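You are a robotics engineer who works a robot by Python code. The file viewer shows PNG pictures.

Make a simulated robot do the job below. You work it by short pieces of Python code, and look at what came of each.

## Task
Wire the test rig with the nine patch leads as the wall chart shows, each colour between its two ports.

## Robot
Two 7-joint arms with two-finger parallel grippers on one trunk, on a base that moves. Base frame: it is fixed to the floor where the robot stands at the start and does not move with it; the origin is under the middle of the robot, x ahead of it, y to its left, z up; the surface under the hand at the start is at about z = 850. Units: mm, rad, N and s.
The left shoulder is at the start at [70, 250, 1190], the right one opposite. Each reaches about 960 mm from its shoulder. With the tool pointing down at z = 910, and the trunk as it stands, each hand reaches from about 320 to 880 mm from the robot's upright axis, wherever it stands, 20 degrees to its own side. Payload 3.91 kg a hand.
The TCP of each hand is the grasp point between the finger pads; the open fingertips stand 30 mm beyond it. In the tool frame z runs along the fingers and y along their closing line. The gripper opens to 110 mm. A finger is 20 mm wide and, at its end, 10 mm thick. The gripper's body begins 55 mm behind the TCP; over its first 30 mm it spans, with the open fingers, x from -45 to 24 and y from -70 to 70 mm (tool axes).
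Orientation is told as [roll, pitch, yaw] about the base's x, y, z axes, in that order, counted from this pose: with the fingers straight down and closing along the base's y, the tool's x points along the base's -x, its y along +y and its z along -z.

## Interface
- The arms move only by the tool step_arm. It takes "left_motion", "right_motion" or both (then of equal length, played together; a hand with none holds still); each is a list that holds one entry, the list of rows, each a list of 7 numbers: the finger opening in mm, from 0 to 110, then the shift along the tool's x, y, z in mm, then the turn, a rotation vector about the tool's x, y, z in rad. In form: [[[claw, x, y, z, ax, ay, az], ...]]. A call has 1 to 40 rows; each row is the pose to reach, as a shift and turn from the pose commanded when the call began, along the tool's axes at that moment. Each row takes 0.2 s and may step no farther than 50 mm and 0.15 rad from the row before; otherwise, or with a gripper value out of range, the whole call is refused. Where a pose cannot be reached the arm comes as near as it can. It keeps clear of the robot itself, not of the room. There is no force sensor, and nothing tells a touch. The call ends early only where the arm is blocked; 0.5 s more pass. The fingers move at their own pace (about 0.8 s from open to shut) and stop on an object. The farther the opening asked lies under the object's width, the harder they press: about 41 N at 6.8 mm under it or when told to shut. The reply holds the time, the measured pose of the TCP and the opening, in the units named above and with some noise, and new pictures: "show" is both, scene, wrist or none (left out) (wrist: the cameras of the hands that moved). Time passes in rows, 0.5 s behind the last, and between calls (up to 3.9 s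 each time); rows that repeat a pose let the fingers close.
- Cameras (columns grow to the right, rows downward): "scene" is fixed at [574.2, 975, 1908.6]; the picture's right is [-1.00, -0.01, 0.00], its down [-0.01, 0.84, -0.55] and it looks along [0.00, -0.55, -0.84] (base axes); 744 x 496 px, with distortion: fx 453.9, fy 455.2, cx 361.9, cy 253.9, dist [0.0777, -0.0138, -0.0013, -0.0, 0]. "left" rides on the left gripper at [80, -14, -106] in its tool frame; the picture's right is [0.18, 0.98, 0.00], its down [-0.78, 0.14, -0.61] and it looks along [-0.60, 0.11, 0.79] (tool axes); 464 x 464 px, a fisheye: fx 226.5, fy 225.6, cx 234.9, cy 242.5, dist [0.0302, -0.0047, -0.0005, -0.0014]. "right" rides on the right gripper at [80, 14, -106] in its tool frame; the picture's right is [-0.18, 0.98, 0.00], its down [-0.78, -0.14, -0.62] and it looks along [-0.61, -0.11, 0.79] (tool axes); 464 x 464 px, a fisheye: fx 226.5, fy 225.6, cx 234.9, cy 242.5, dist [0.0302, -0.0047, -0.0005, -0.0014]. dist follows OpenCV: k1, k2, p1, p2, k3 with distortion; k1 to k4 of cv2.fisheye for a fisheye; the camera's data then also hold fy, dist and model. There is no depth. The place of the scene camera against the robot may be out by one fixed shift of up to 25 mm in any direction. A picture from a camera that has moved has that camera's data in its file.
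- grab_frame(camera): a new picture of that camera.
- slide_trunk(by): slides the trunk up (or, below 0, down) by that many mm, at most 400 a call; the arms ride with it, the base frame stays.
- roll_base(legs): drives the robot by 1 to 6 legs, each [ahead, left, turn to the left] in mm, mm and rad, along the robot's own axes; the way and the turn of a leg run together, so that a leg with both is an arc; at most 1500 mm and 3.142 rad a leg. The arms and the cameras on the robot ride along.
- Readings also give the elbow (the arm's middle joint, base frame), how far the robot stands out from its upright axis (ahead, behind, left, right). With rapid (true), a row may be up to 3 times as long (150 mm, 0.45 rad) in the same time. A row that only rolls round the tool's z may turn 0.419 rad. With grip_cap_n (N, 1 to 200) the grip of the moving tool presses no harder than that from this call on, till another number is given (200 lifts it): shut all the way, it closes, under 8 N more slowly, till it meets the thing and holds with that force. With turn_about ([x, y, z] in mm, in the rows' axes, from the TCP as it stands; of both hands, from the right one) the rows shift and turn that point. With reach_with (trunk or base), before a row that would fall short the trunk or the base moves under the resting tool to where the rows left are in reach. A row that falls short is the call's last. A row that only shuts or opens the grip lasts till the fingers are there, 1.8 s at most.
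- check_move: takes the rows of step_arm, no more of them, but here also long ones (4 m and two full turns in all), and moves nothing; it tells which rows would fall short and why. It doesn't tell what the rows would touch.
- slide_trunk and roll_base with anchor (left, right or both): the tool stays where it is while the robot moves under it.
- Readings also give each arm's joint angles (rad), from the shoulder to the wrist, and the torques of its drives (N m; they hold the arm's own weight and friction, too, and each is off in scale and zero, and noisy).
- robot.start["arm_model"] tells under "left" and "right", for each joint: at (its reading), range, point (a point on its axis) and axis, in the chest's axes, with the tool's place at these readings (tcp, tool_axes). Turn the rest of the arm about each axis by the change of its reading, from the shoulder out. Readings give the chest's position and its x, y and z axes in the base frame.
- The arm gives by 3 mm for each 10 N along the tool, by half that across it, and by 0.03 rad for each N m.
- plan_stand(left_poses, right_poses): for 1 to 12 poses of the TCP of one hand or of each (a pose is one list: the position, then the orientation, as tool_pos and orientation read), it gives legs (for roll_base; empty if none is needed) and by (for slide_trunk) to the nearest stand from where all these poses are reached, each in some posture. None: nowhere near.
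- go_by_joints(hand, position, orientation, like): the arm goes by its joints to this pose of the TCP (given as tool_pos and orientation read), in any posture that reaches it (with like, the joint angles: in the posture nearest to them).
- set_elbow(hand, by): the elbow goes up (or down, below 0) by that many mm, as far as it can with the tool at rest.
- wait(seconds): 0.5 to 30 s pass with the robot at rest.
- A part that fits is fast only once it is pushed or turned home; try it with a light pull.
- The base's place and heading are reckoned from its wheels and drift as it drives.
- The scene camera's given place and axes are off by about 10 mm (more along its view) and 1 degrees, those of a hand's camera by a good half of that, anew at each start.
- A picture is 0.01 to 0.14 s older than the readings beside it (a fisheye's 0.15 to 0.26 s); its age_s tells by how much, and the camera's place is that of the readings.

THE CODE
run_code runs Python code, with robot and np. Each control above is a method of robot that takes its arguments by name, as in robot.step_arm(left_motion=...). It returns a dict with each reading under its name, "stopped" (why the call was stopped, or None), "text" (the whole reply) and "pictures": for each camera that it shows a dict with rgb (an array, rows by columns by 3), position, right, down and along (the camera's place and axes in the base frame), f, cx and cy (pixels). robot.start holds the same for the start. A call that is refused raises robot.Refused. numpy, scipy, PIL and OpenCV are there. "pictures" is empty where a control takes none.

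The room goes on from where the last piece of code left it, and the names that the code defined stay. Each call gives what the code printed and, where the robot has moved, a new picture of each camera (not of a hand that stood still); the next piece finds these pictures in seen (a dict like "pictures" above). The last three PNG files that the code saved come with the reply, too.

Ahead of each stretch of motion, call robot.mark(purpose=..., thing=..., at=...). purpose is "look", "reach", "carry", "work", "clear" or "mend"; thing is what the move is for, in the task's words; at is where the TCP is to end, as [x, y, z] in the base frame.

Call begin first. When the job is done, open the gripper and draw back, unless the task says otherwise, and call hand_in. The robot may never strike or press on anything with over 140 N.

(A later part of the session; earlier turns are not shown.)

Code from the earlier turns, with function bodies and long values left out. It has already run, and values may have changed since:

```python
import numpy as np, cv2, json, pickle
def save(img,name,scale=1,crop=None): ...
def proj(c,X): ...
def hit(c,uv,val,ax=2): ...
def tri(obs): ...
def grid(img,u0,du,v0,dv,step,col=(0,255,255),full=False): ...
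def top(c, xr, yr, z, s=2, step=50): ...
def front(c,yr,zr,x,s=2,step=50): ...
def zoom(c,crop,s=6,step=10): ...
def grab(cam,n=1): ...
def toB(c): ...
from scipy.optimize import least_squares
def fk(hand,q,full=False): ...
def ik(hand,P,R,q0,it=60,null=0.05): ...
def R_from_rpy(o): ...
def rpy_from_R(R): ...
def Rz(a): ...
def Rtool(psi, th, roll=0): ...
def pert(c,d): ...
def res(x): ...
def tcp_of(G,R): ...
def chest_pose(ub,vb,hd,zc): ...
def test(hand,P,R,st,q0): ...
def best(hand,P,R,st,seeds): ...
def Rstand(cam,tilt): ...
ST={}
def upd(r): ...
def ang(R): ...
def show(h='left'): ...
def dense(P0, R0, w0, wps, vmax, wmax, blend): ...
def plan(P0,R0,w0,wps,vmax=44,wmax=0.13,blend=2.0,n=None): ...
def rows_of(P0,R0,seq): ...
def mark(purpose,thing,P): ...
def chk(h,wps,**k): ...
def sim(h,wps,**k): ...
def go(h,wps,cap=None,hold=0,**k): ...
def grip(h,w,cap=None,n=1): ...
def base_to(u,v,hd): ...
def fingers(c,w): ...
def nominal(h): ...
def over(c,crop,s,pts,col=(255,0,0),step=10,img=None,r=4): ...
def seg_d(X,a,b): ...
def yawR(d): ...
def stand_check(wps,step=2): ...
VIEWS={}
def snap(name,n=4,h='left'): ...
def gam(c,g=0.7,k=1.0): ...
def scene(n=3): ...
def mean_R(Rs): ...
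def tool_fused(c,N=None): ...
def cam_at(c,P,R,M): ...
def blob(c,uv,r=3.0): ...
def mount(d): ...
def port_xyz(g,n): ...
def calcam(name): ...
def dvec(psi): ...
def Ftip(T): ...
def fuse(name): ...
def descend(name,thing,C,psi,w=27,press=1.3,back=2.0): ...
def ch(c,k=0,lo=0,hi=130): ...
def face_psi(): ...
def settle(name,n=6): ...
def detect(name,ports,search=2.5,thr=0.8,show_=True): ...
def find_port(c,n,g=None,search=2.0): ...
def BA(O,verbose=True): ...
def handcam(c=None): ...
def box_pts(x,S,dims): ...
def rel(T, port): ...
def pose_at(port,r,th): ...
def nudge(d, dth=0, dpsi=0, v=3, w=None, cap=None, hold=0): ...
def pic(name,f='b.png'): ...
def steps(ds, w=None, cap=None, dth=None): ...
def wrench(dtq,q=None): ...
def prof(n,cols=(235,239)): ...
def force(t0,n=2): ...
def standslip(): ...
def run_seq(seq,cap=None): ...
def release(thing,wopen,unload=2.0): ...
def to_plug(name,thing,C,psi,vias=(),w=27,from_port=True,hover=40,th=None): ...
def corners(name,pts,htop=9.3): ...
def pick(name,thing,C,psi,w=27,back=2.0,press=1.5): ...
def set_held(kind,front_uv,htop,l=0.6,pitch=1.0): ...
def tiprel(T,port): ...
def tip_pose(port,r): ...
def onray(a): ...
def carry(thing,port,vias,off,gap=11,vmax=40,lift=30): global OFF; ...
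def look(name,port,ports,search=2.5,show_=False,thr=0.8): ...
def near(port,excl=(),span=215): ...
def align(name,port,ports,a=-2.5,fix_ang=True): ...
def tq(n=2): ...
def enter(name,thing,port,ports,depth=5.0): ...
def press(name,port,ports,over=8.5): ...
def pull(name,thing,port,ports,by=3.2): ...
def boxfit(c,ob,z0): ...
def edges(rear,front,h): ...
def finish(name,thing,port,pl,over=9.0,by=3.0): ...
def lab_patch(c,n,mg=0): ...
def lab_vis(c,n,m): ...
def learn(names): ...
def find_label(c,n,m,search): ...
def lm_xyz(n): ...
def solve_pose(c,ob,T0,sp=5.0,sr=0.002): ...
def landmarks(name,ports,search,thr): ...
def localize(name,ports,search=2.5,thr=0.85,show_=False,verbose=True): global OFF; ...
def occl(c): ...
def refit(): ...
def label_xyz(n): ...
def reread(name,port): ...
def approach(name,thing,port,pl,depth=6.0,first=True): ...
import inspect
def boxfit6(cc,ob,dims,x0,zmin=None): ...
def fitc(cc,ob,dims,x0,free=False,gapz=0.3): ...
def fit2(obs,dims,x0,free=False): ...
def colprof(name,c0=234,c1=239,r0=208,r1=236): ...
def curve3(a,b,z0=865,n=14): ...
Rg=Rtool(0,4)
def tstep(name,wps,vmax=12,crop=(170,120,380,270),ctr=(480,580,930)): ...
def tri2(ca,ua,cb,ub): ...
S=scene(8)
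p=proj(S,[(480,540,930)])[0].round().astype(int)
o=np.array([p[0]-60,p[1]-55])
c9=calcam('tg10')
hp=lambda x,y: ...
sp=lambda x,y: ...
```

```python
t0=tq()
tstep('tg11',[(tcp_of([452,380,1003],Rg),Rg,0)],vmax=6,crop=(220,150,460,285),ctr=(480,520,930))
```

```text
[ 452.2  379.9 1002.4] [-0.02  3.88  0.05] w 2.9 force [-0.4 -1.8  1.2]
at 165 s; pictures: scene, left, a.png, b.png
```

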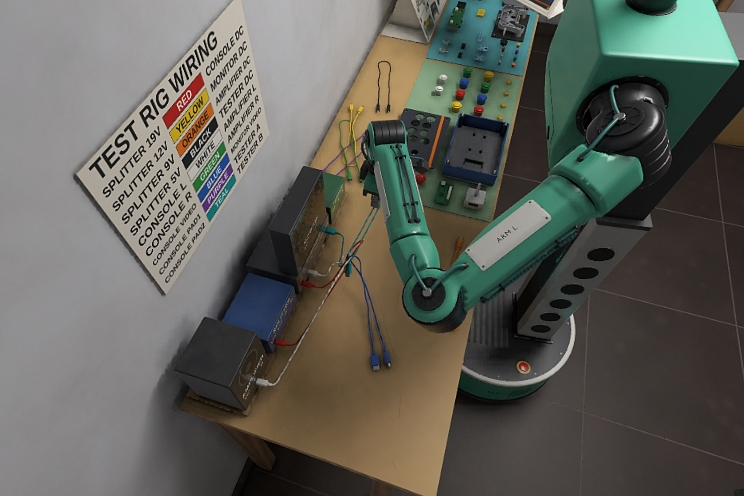

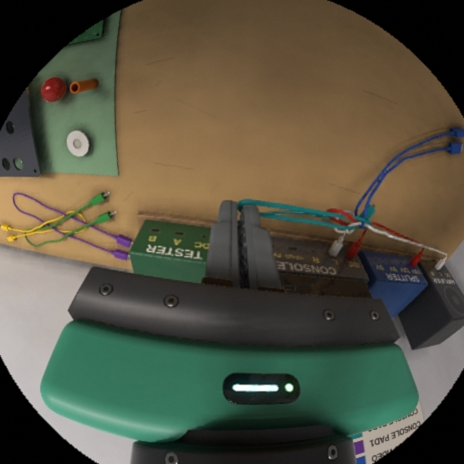

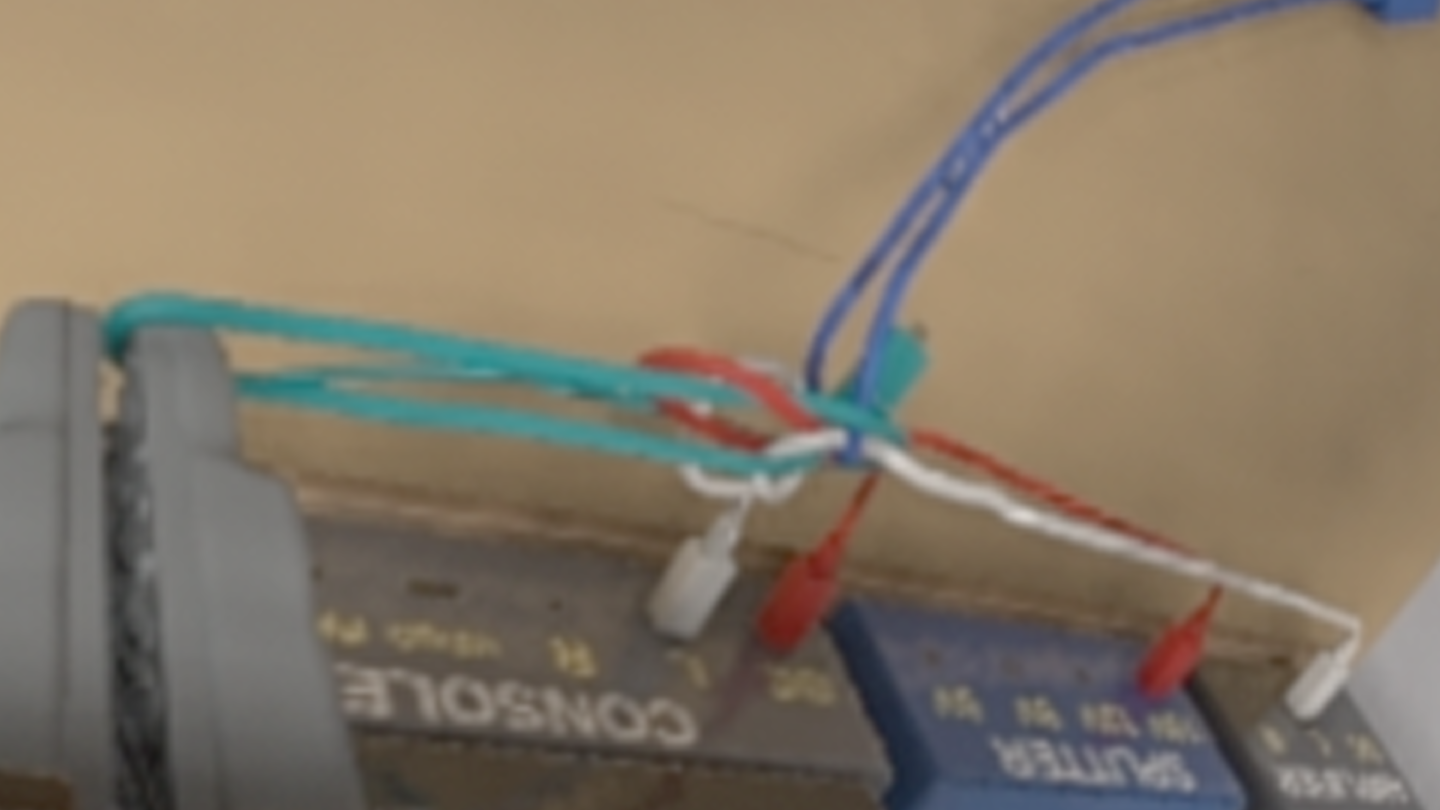

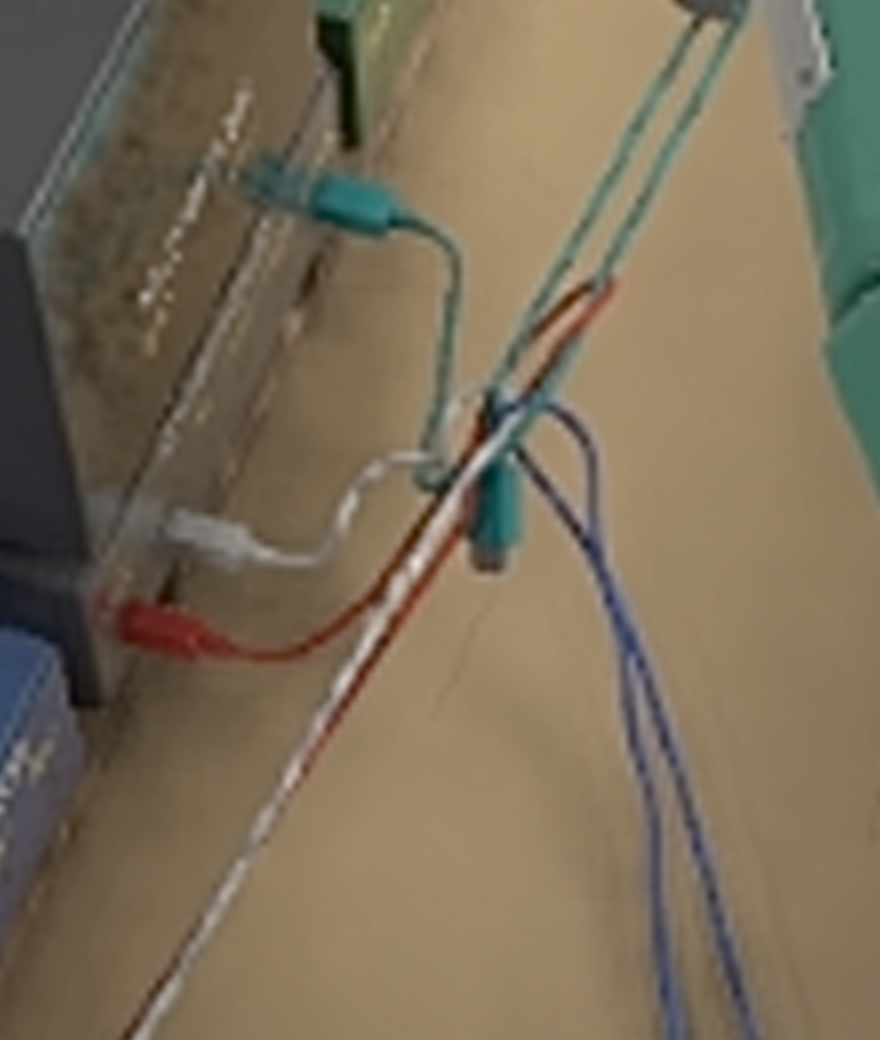

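```python
S=scene(10); p=proj(S,[(480,520,930)])[0].round().astype(int); o=np.array([p[0]-60,p[1]-55]); c9=calcam('tg11')
hp=lambda x,y: np.array([220+x/6,150+y/6]); sp=lambda x,y: o+np.array([x,y])/8
for n,a,b in (('H',hp(900,435),sp(505,455)),('plug',hp(890,370),sp(495,515)),('redtop',hp(645,358),sp(610,285))):
    print(n,*tri2(c9,a,S,b))
c=snap('tg11b',12)
save(zoom(gam(c,0.6),(315,192,390,252),16,10),'a.png')
save(zoom(gam(S),(o[0]+34,o[1]+28,o[0]+84,o[1]+84),18,0),'b.png')
```

```text
H [467.3 533.1 949. ] [ 0.3 -0.6 -0.6 -0.4]
plug [466.6 542.1 926.8] [-0.   0.1  0.1  0. ]
redtop [456.5 468.1 959.7] [ 0.9 -1.7 -2.  -1.6]
at 165 s; pictures: a.png, b.png
```

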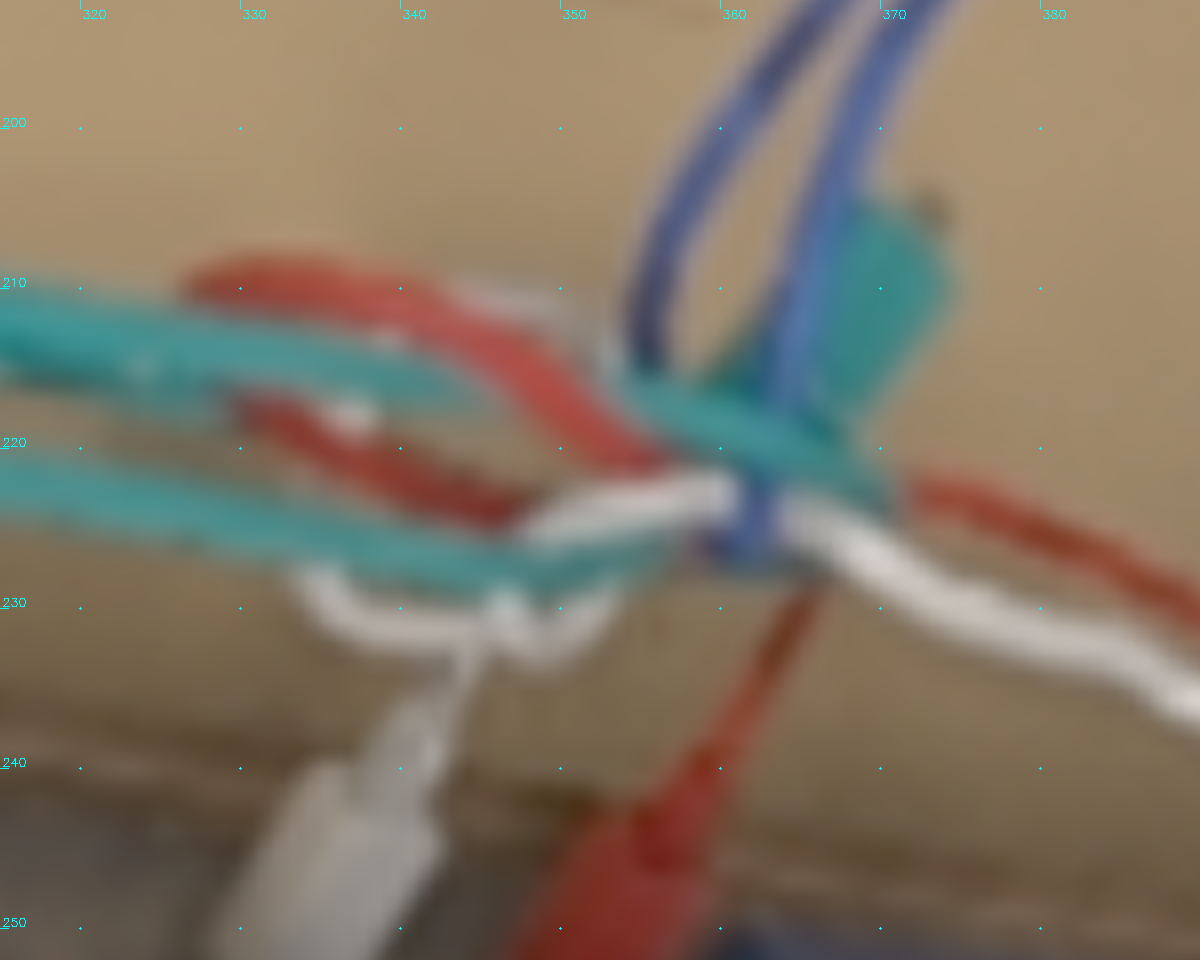

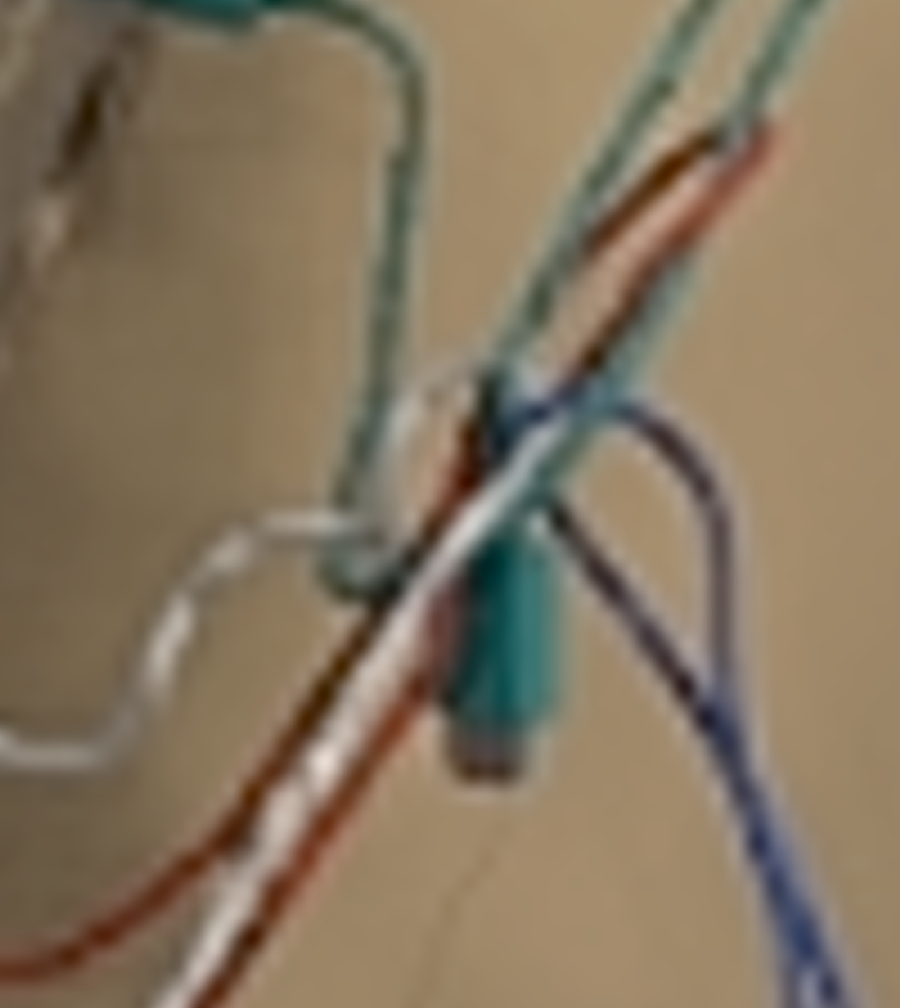

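```python
tstep('tg12',[(tcp_of([453,366,1005],Rg),Rg,0)],vmax=4,crop=(280,170,460,285),ctr=(480,520,930))
```

```text
[ 452.8  366.9 1005.2] [-0.02  3.92  0.16] w 2.9 force [-0.5 -3.1  2.3]
at 167 s; pictures: scene, left, a.png, b.png
```

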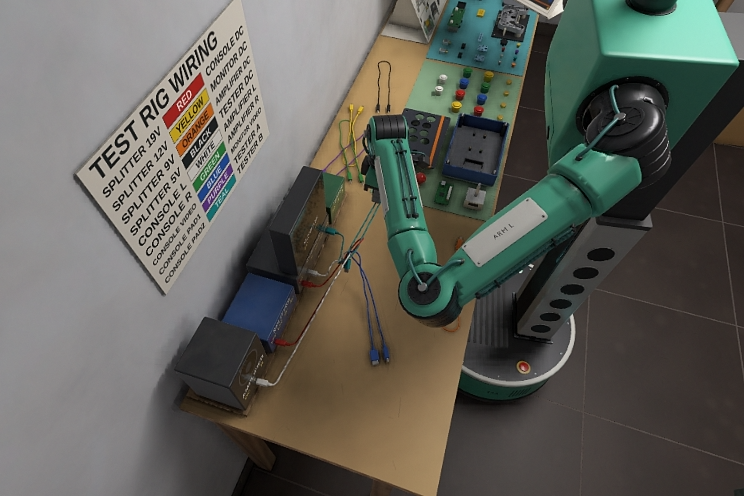

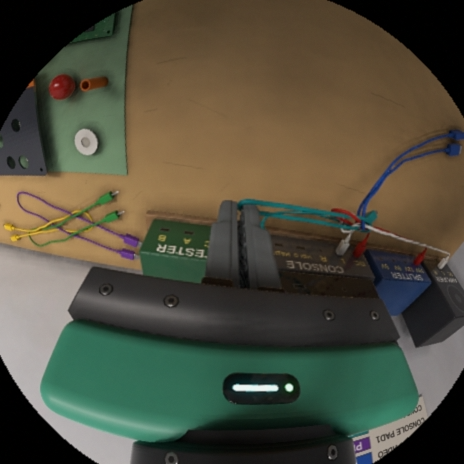

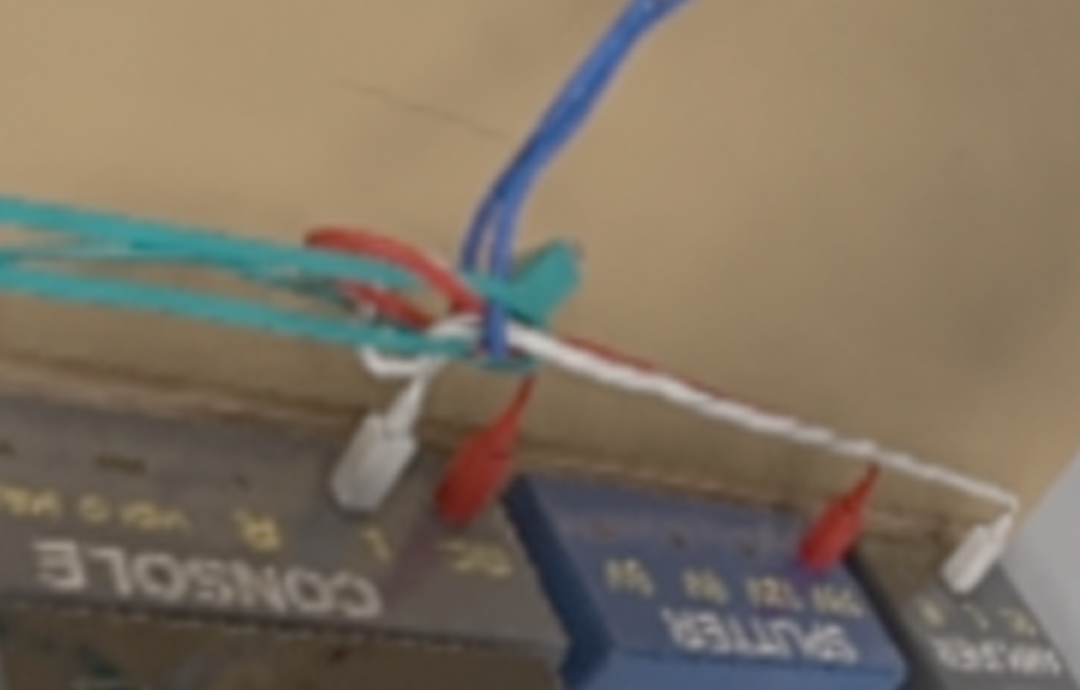

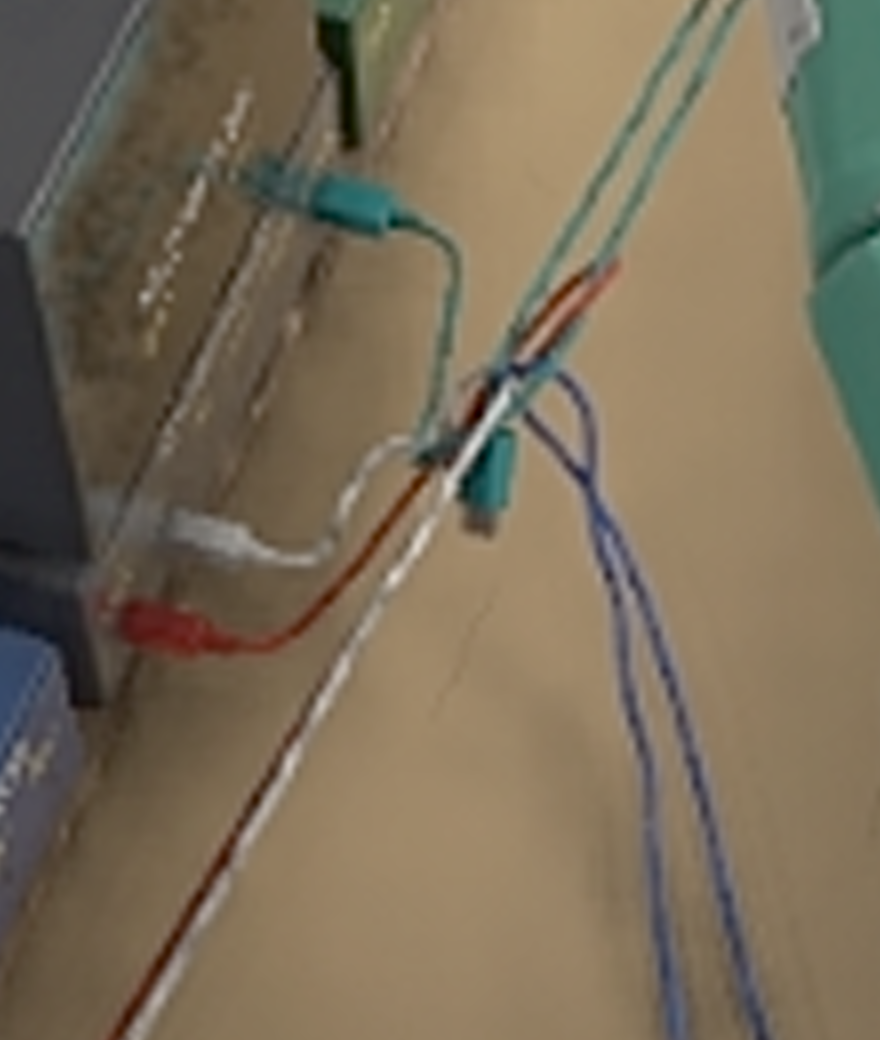

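```python
mark('mend','teal lead, caught under the white lead',[455,360,900])
tstep('tg13',[(tcp_of([440,376,985],Rg),Rg,0),(tcp_of([422,376,940],Rg),Rg,0)],vmax=12,crop=(280,150,464,285),ctr=(480,520,900))
```

```text
[423.3 374.9 941.1] [0.04 3.92 0.02] w 2.9 force [-0.6  1.3 -0.6]
at 170 s; pictures: scene, left, a.png, b.png
```

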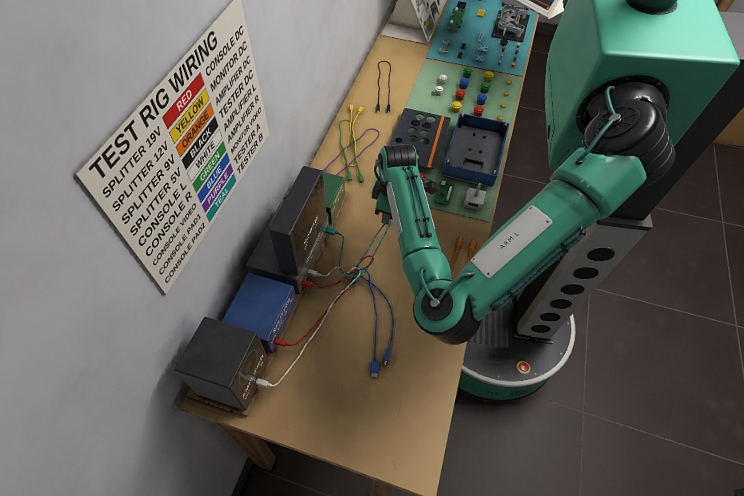

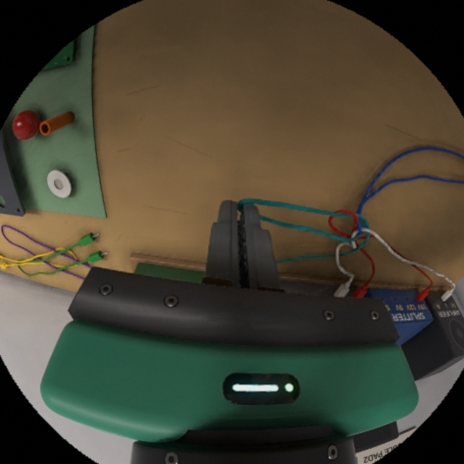

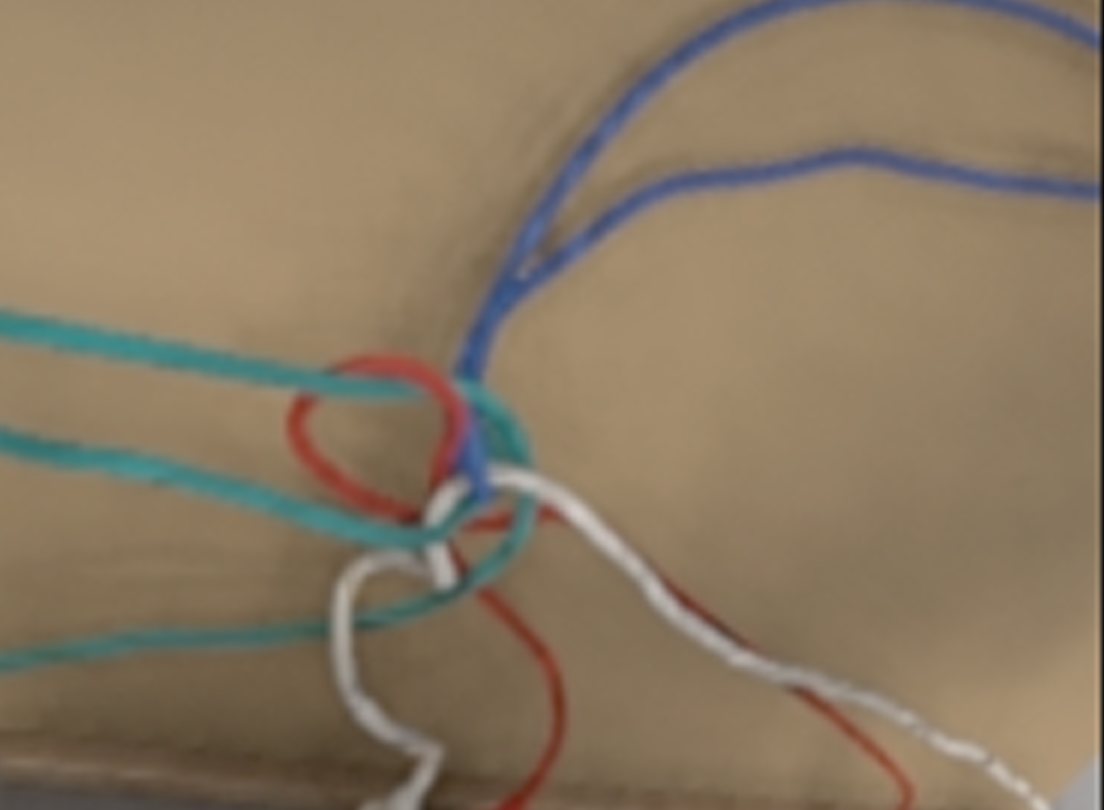

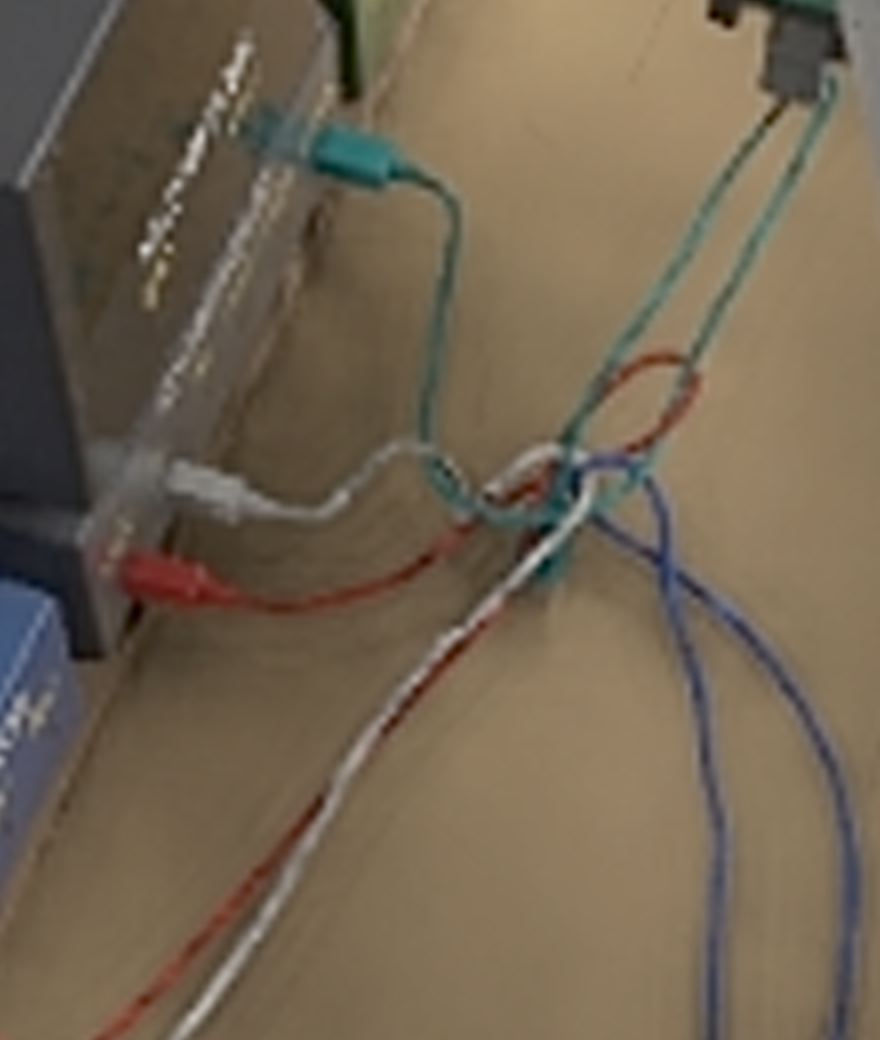

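```python
S=scene(10); p=proj(S,[(480,520,900)])[0].round().astype(int); o=np.array([p[0]-60,p[1]-55]); c9=calcam('tg13')
hp=lambda x,y: np.array([280+x/6,150+y/6]); sp=lambda x,y: o+np.array([x,y])/8
for n,a,b in (('apex',hp(480,478),sp(592,465)),('plug',hp(492,432),sp(550,555)),('redtop',hp(340,372),sp(692,368))):
    print(n,*tri2(c9,a,S,b))
c=snap('tg13b',12)
save(zoom(gam(c,0.6),(325,195,395,260),16,10),'a.png')
save(zoom(gam(S),(o[0]+46,o[1]+36,o[0]+96,o[1]+88),18,0),'b.png')
```

```text
apex [444.7 513.1 896.2] [ 0.4 -0.6 -0.7 -0.6]
plug [451.2 534.  868.4] [ 0.2 -0.3 -0.3 -0.3]
redtop [425.8 470.7 902.9] [ 0.8 -1.3 -1.6 -1.3]
at 170 s; pictures: a.png, b.png
```

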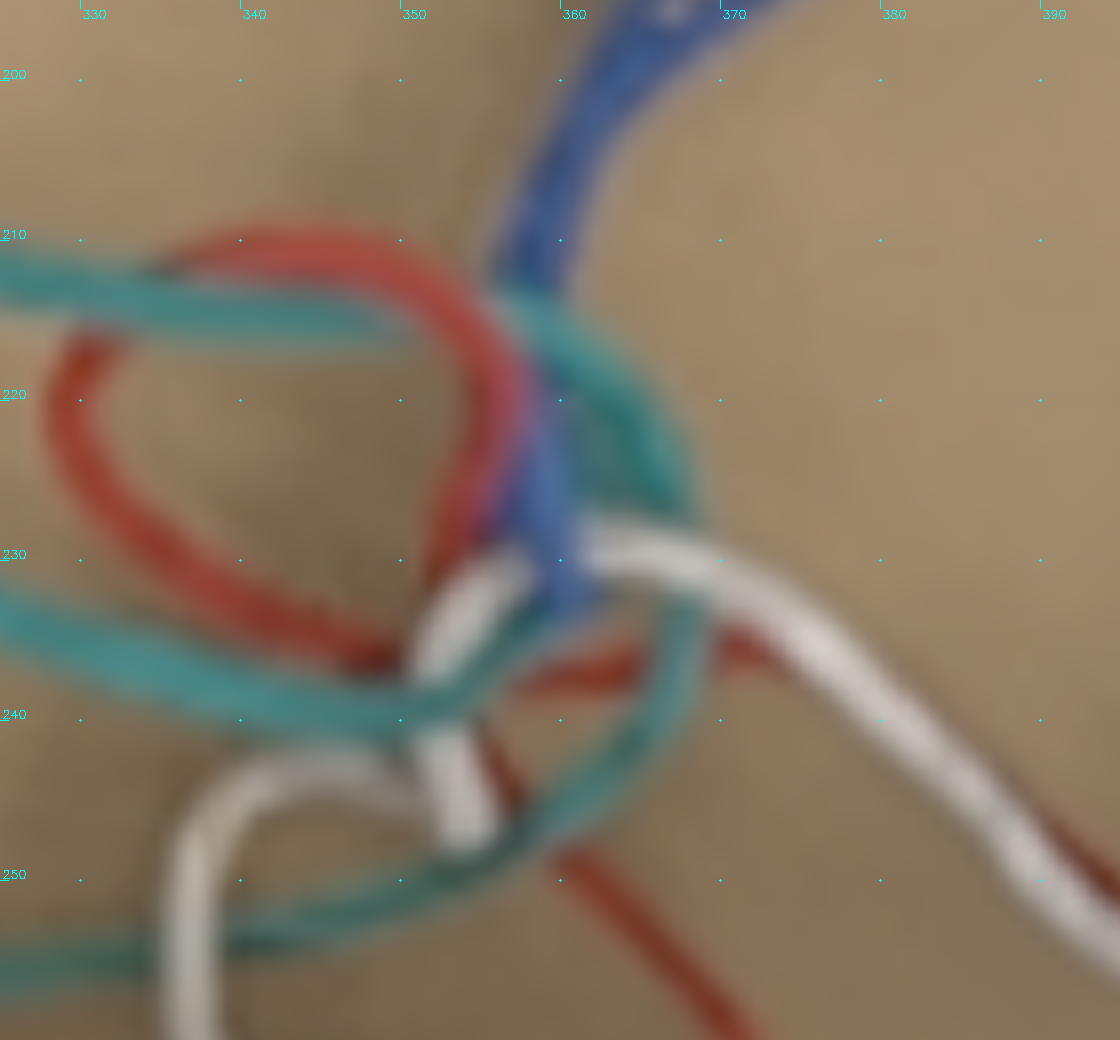

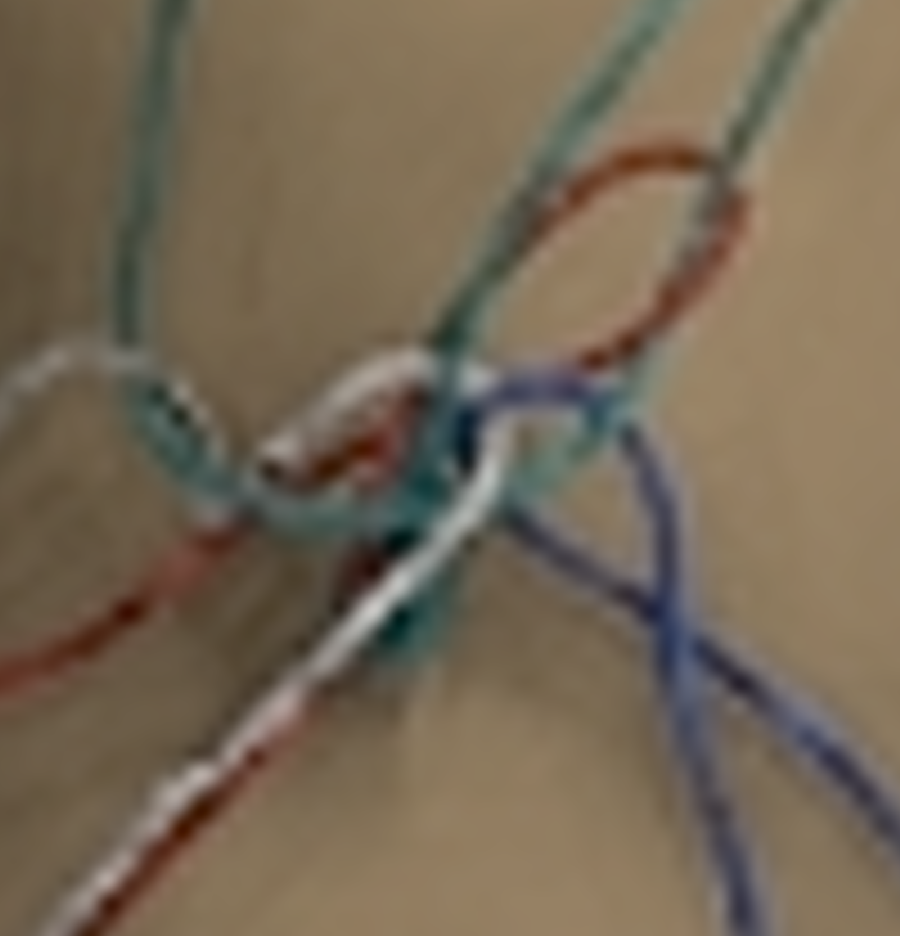

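```python
tstep('tg14',[(tcp_of([465,370,912],Rg),Rg,0),(tcp_of([492,368,880],Rg),Rg,0)],vmax=12,crop=(300,120,464,260),ctr=(480,520,880))
```

```text
[490.9 369.  879.7] [-0.03  4.33 -0.29] w 2.9 force [-0.6  1.1  2.6]
at 173 s; pictures: scene, left, a.png, b.png
```

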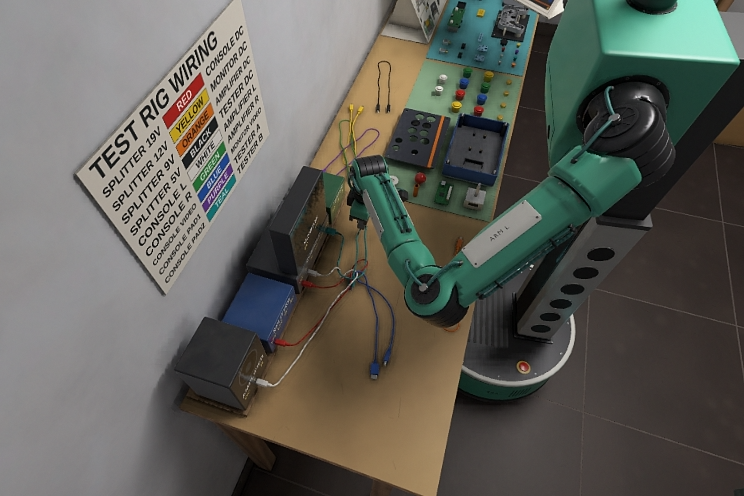

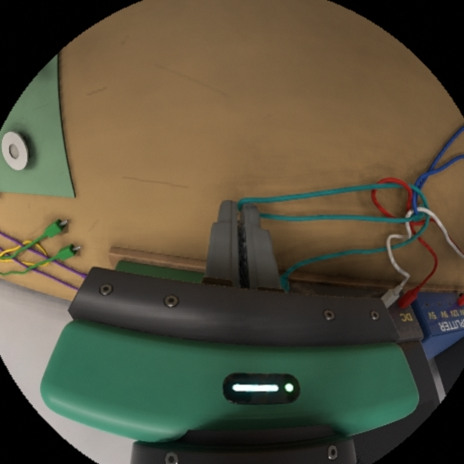

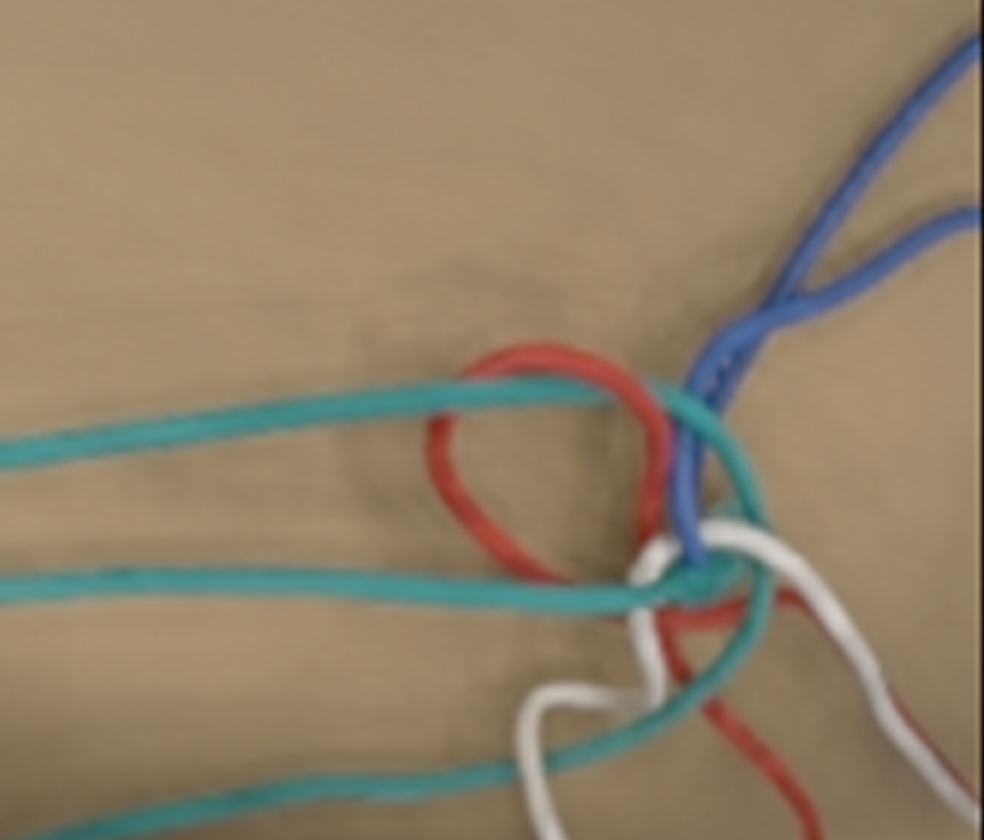

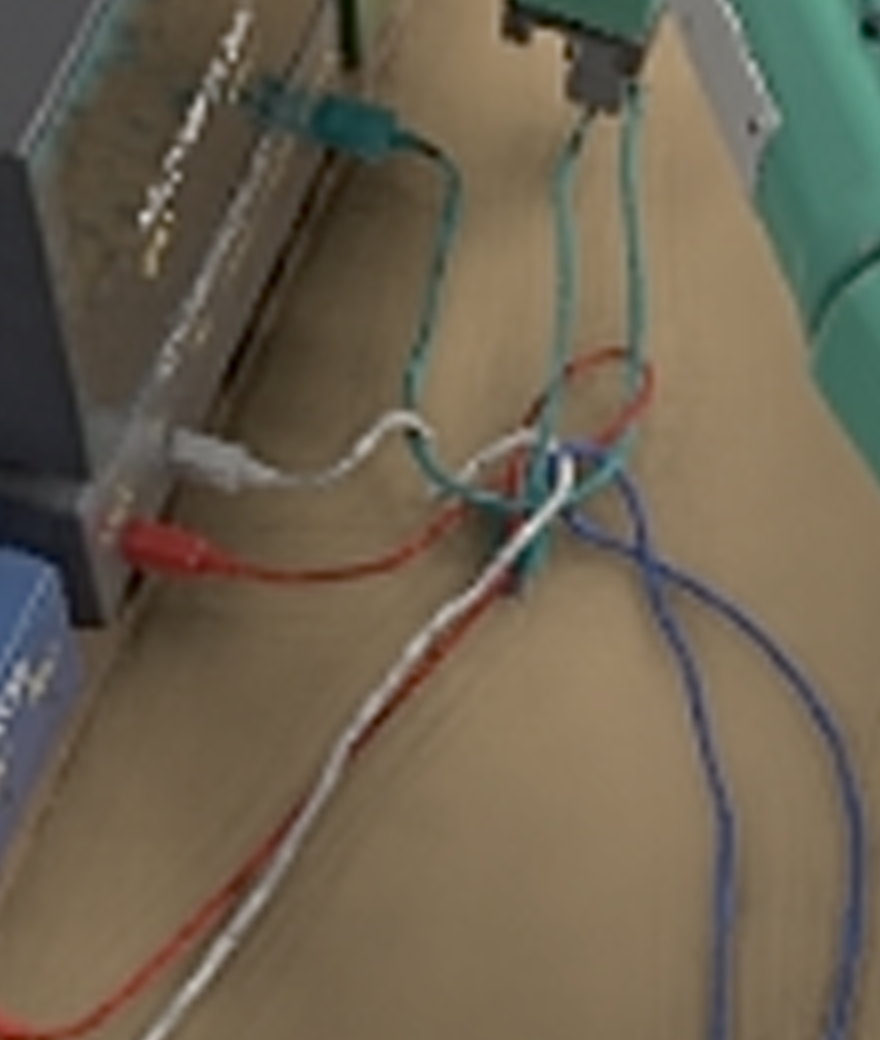

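```python
s=ST['left']; mark('mend','teal lead, caught under the white lead',[462,495,900])
R1=Rtool(85,8); F1=np.array([462,490,928.])
wps=[(tcp_of([491,369,864],Rg),Rg,0,9)]
go('left',wps); grip('left',12)
wps=[(tcp_of([489,372,895],Rg),Rg,14,18),(tcp_of([475,420,930],Rtool(40,6)),Rtool(40,6),16),(tcp_of(F1,R1),R1,16)]
sim('left',wps); go('left',wps); show(); c=settle('tg15',8); fuse('tg15')
save(zoom(gam(c,0.6),(170,100,310,230),9,10),'a.png')
S=scene(6); p=proj(S,[(470,520,870)])[0].round().astype(int); o=np.array([p[0]-40,p[1]-40]); save(zoom(gam(S),(o[0],o[1],o[0]+80,o[1]+80),12,0),'b.png')
```

```text
sim rows 16 q end [ 0.96  0.83 -1.33  1.87  1.02 -1.57  2.35] min margin 0.44 err 0.0
left t 178.2 P [464.1 486.2 958.3] G [464.5 490.3 928.6] psi,th,roll [85.23  7.85 -0.17] w 15.7 q [ 0.72  0.76 -1.01  1.88  0.88 -1.73  2.24] el [ 181.  707. 1128.] chest z 1349.0
at 179 s; pictures: scene, left, a.png, b.png
```

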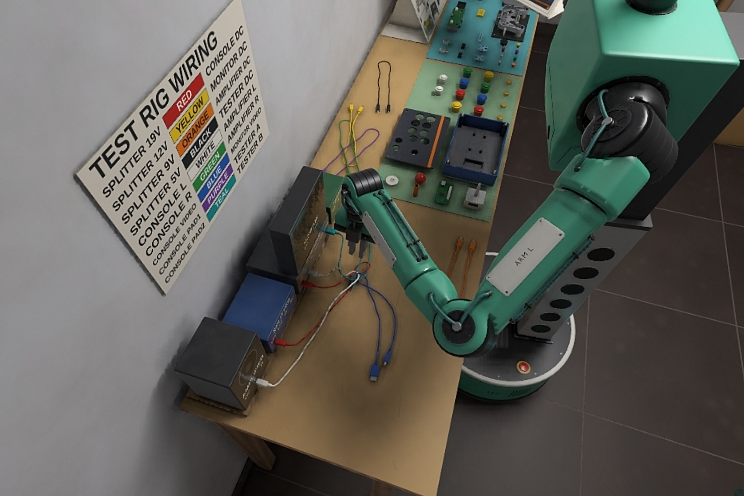

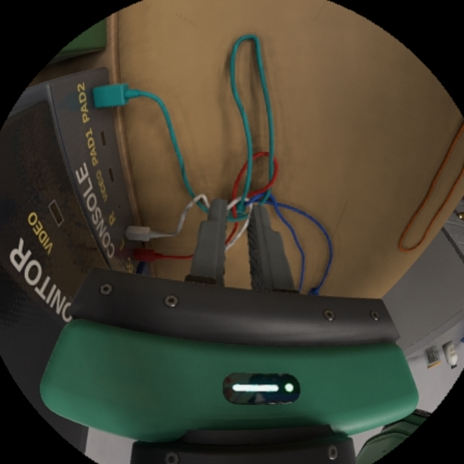

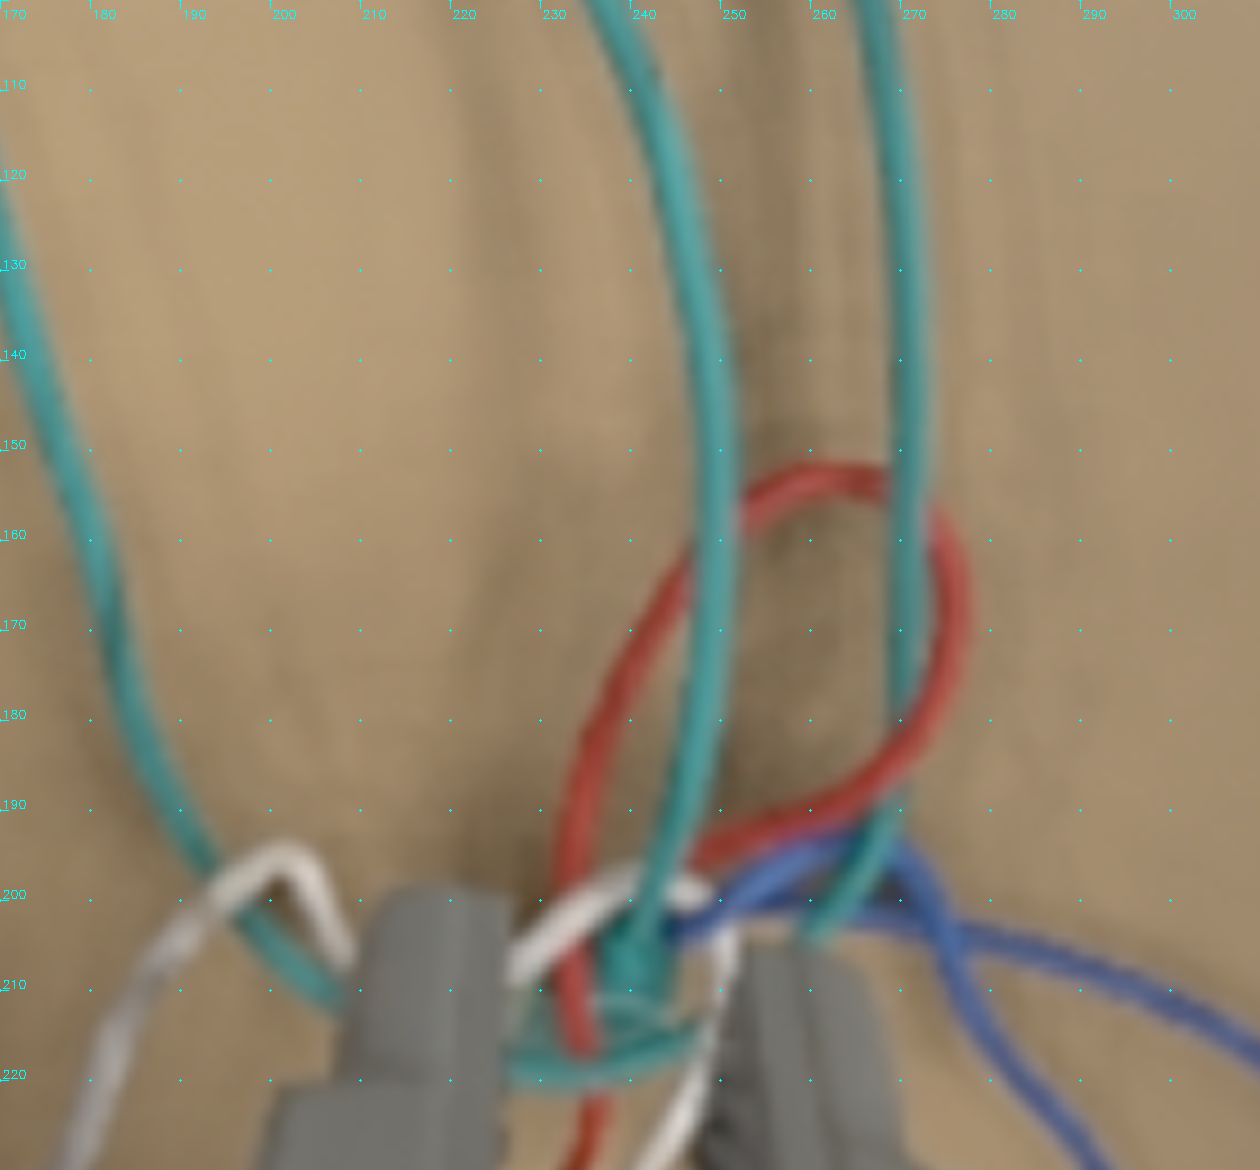

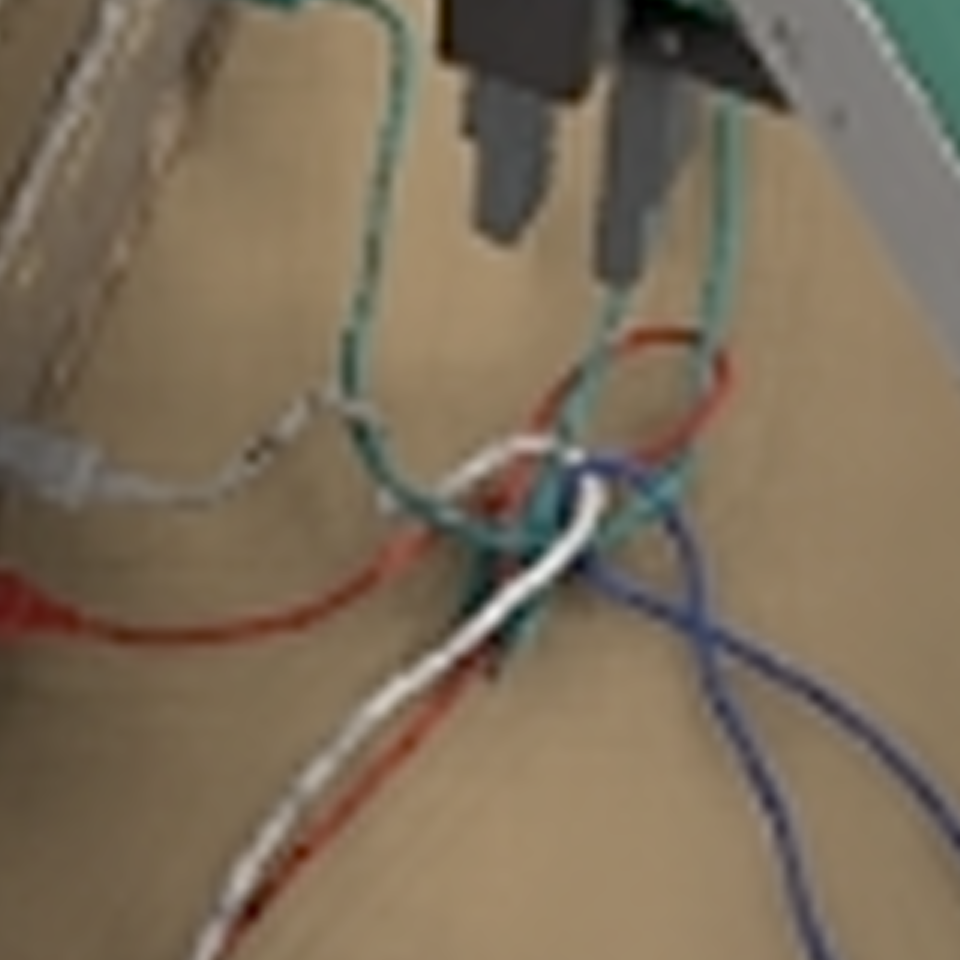

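```python
c15=calcam('tg15'); sp=lambda x,y: o+np.array([x,y])/12
for n,a,b in (('tail x red',(249.5,159),sp(603,362)),('tail x white',(242,199),sp(563,445)),('boot',(240,207),sp(548,500)),('white apex',(250,203),sp(596,480)),('red top',(262,153),sp(668,335))):
    print(n,*tri2(c15,np.array(a),S,b))
for z in (860,865,870,875,880,885):
    X=hit(c15,[(249.5,150),(249,170),(246,187),(242,199),(240,205)],z); print(z,X[:,:2].round(1).tolist(), ((proj(S,X)-o)*12).round(0).tolist())
g=VIEWS['tg15']['rgb'].astype(float); m=np.clip((g[...,1]-g[...,0]+20)/70,0,1)
for r in (120,140,150,170,180,187): print(r,m[r,238:256].round(1), 'width %.2f'%m[r,236:258].sum())
```

```text
tail x red [455.1 478.6 861.2] [-0.6  0.1  1.   0.1]
tail x white [456.8 511.9 877.2] [ 0.9 -0.1 -1.3 -0.2]
boot [456.9 524.  873.3] [ 1.3 -0.1 -1.8 -0.3]
white apex [448.2 517.  875. ] [ 1.3 -0.2 -1.8 -0.2]
red top [444.7 469.7 864.7] [ 0.2 -0.  -0.4 -0. ]
860 [[455.6, 470.2], [453.5, 490.3], [454.0, 509.2], [456.2, 523.9], [457.4, 531.6]] [[618.0, 334.0], [599.0, 409.0], [570.0, 478.0], [540.0, 530.0], [523.0, 557.0]]
865 [[456.0, 468.2], [454.0, 487.7], [454.4, 506.1], [456.6, 520.4], [457.8, 528.0]] [[620.0, 315.0], [601.0, 388.0], [573.0, 455.0], [543.0, 505.0], [527.0, 532.0]]
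870 [[456.4, 466.2], [454.4, 485.2], [454.9, 503.1], [457.0, 517.0], [458.2, 524.4]] [[621.0, 295.0], [603.0, 366.0], [576.0, 431.0], [547.0, 480.0], [531.0, 506.0]]
875 [[456.9, 464.2], [454.9, 482.7], [455.3, 500.1], [457.4, 513.6], [458.5, 520.7]] [[623.0, 275.0], [605.0, 344.0], [579.0, 407.0], [550.0, 455.0], [535.0, 480.0]]
880 [[457.3, 462.2], [455.4, 480.1], [455.8, 497.0], [457.8, 510.2], [458.9, 517.1]] [[625.0, 255.0], [607.0, 322.0], [581.0, 384.0], [554.0, 430.0], [539.0, 454.0]]
885 [[457.7, 460.1], [455.8, 477.6], [456.3, 494.0], [458.2, 506.8], [459.2, 513.5]] [[626.0, 235.0], [609.0, 300.0], [584.0, 360.0], [557.0, 404.0], [543.0, 428.0]]
120 [0.  0.  0.  0.  0.4 0.8 1.  1.  1.  0.8 0.3 0.1 0.  0.  0.  0.  0.  0. ] width 5.36
140 [0.  0.  0.  0.  0.  0.  0.  0.1 0.4 0.9 1.  1.  1.  0.7 0.3 0.1 0.  0. ] width 5.61
150 [0.  0.  0.  0.  0.  0.  0.  0.  0.1 0.4 0.8 1.  1.  1.  0.7 0.3 0.1 0. ] width 5.43
170 [0.  0.  0.  0.  0.  0.  0.  0.  0.1 0.6 1.  1.  1.  0.7 0.3 0.1 0.  0. ] width 4.79
180 [0.  0.  0.  0.  0.  0.  0.1 0.4 0.8 1.  1.  1.  0.7 0.3 0.1 0.  0.  0. ] width 5.51
187 [0.  0.  0.  0.  0.1 0.2 0.5 0.9 1.  1.  1.  0.6 0.3 0.1 0.1 0.1 0.1 0.1] width 6.00
at 179 s; pictures: none, as the robot has not moved
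```

```python
Rg=Rtool(89,6); F=np.array([454.9,491,866.5])
mark('mend','teal lead, caught under the white lead',tcp_of(F,Rg))
go('left',[(tcp_of(F+[0,0,26],Rg),Rg,14,18),(tcp_of(F,Rg),Rg,14,9)]); show(); c=snap('tg16',5); fuse('tg16')
save(zoom(gam(c,0.6),(190,160,300,260),11,10),'a.png')
```

```text
left t 180.7 P [454.4 488.6 897.1] G [454.4 491.8 867.3] psi,th,roll [89.    6.02  0.23] w 14.5 q [ 0.64  0.75 -1.04  1.8   0.83 -1.61  2.27] el [ 163.  699. 1110.] chest z 1349.0
at 181 s; pictures: scene, left, a.png
```

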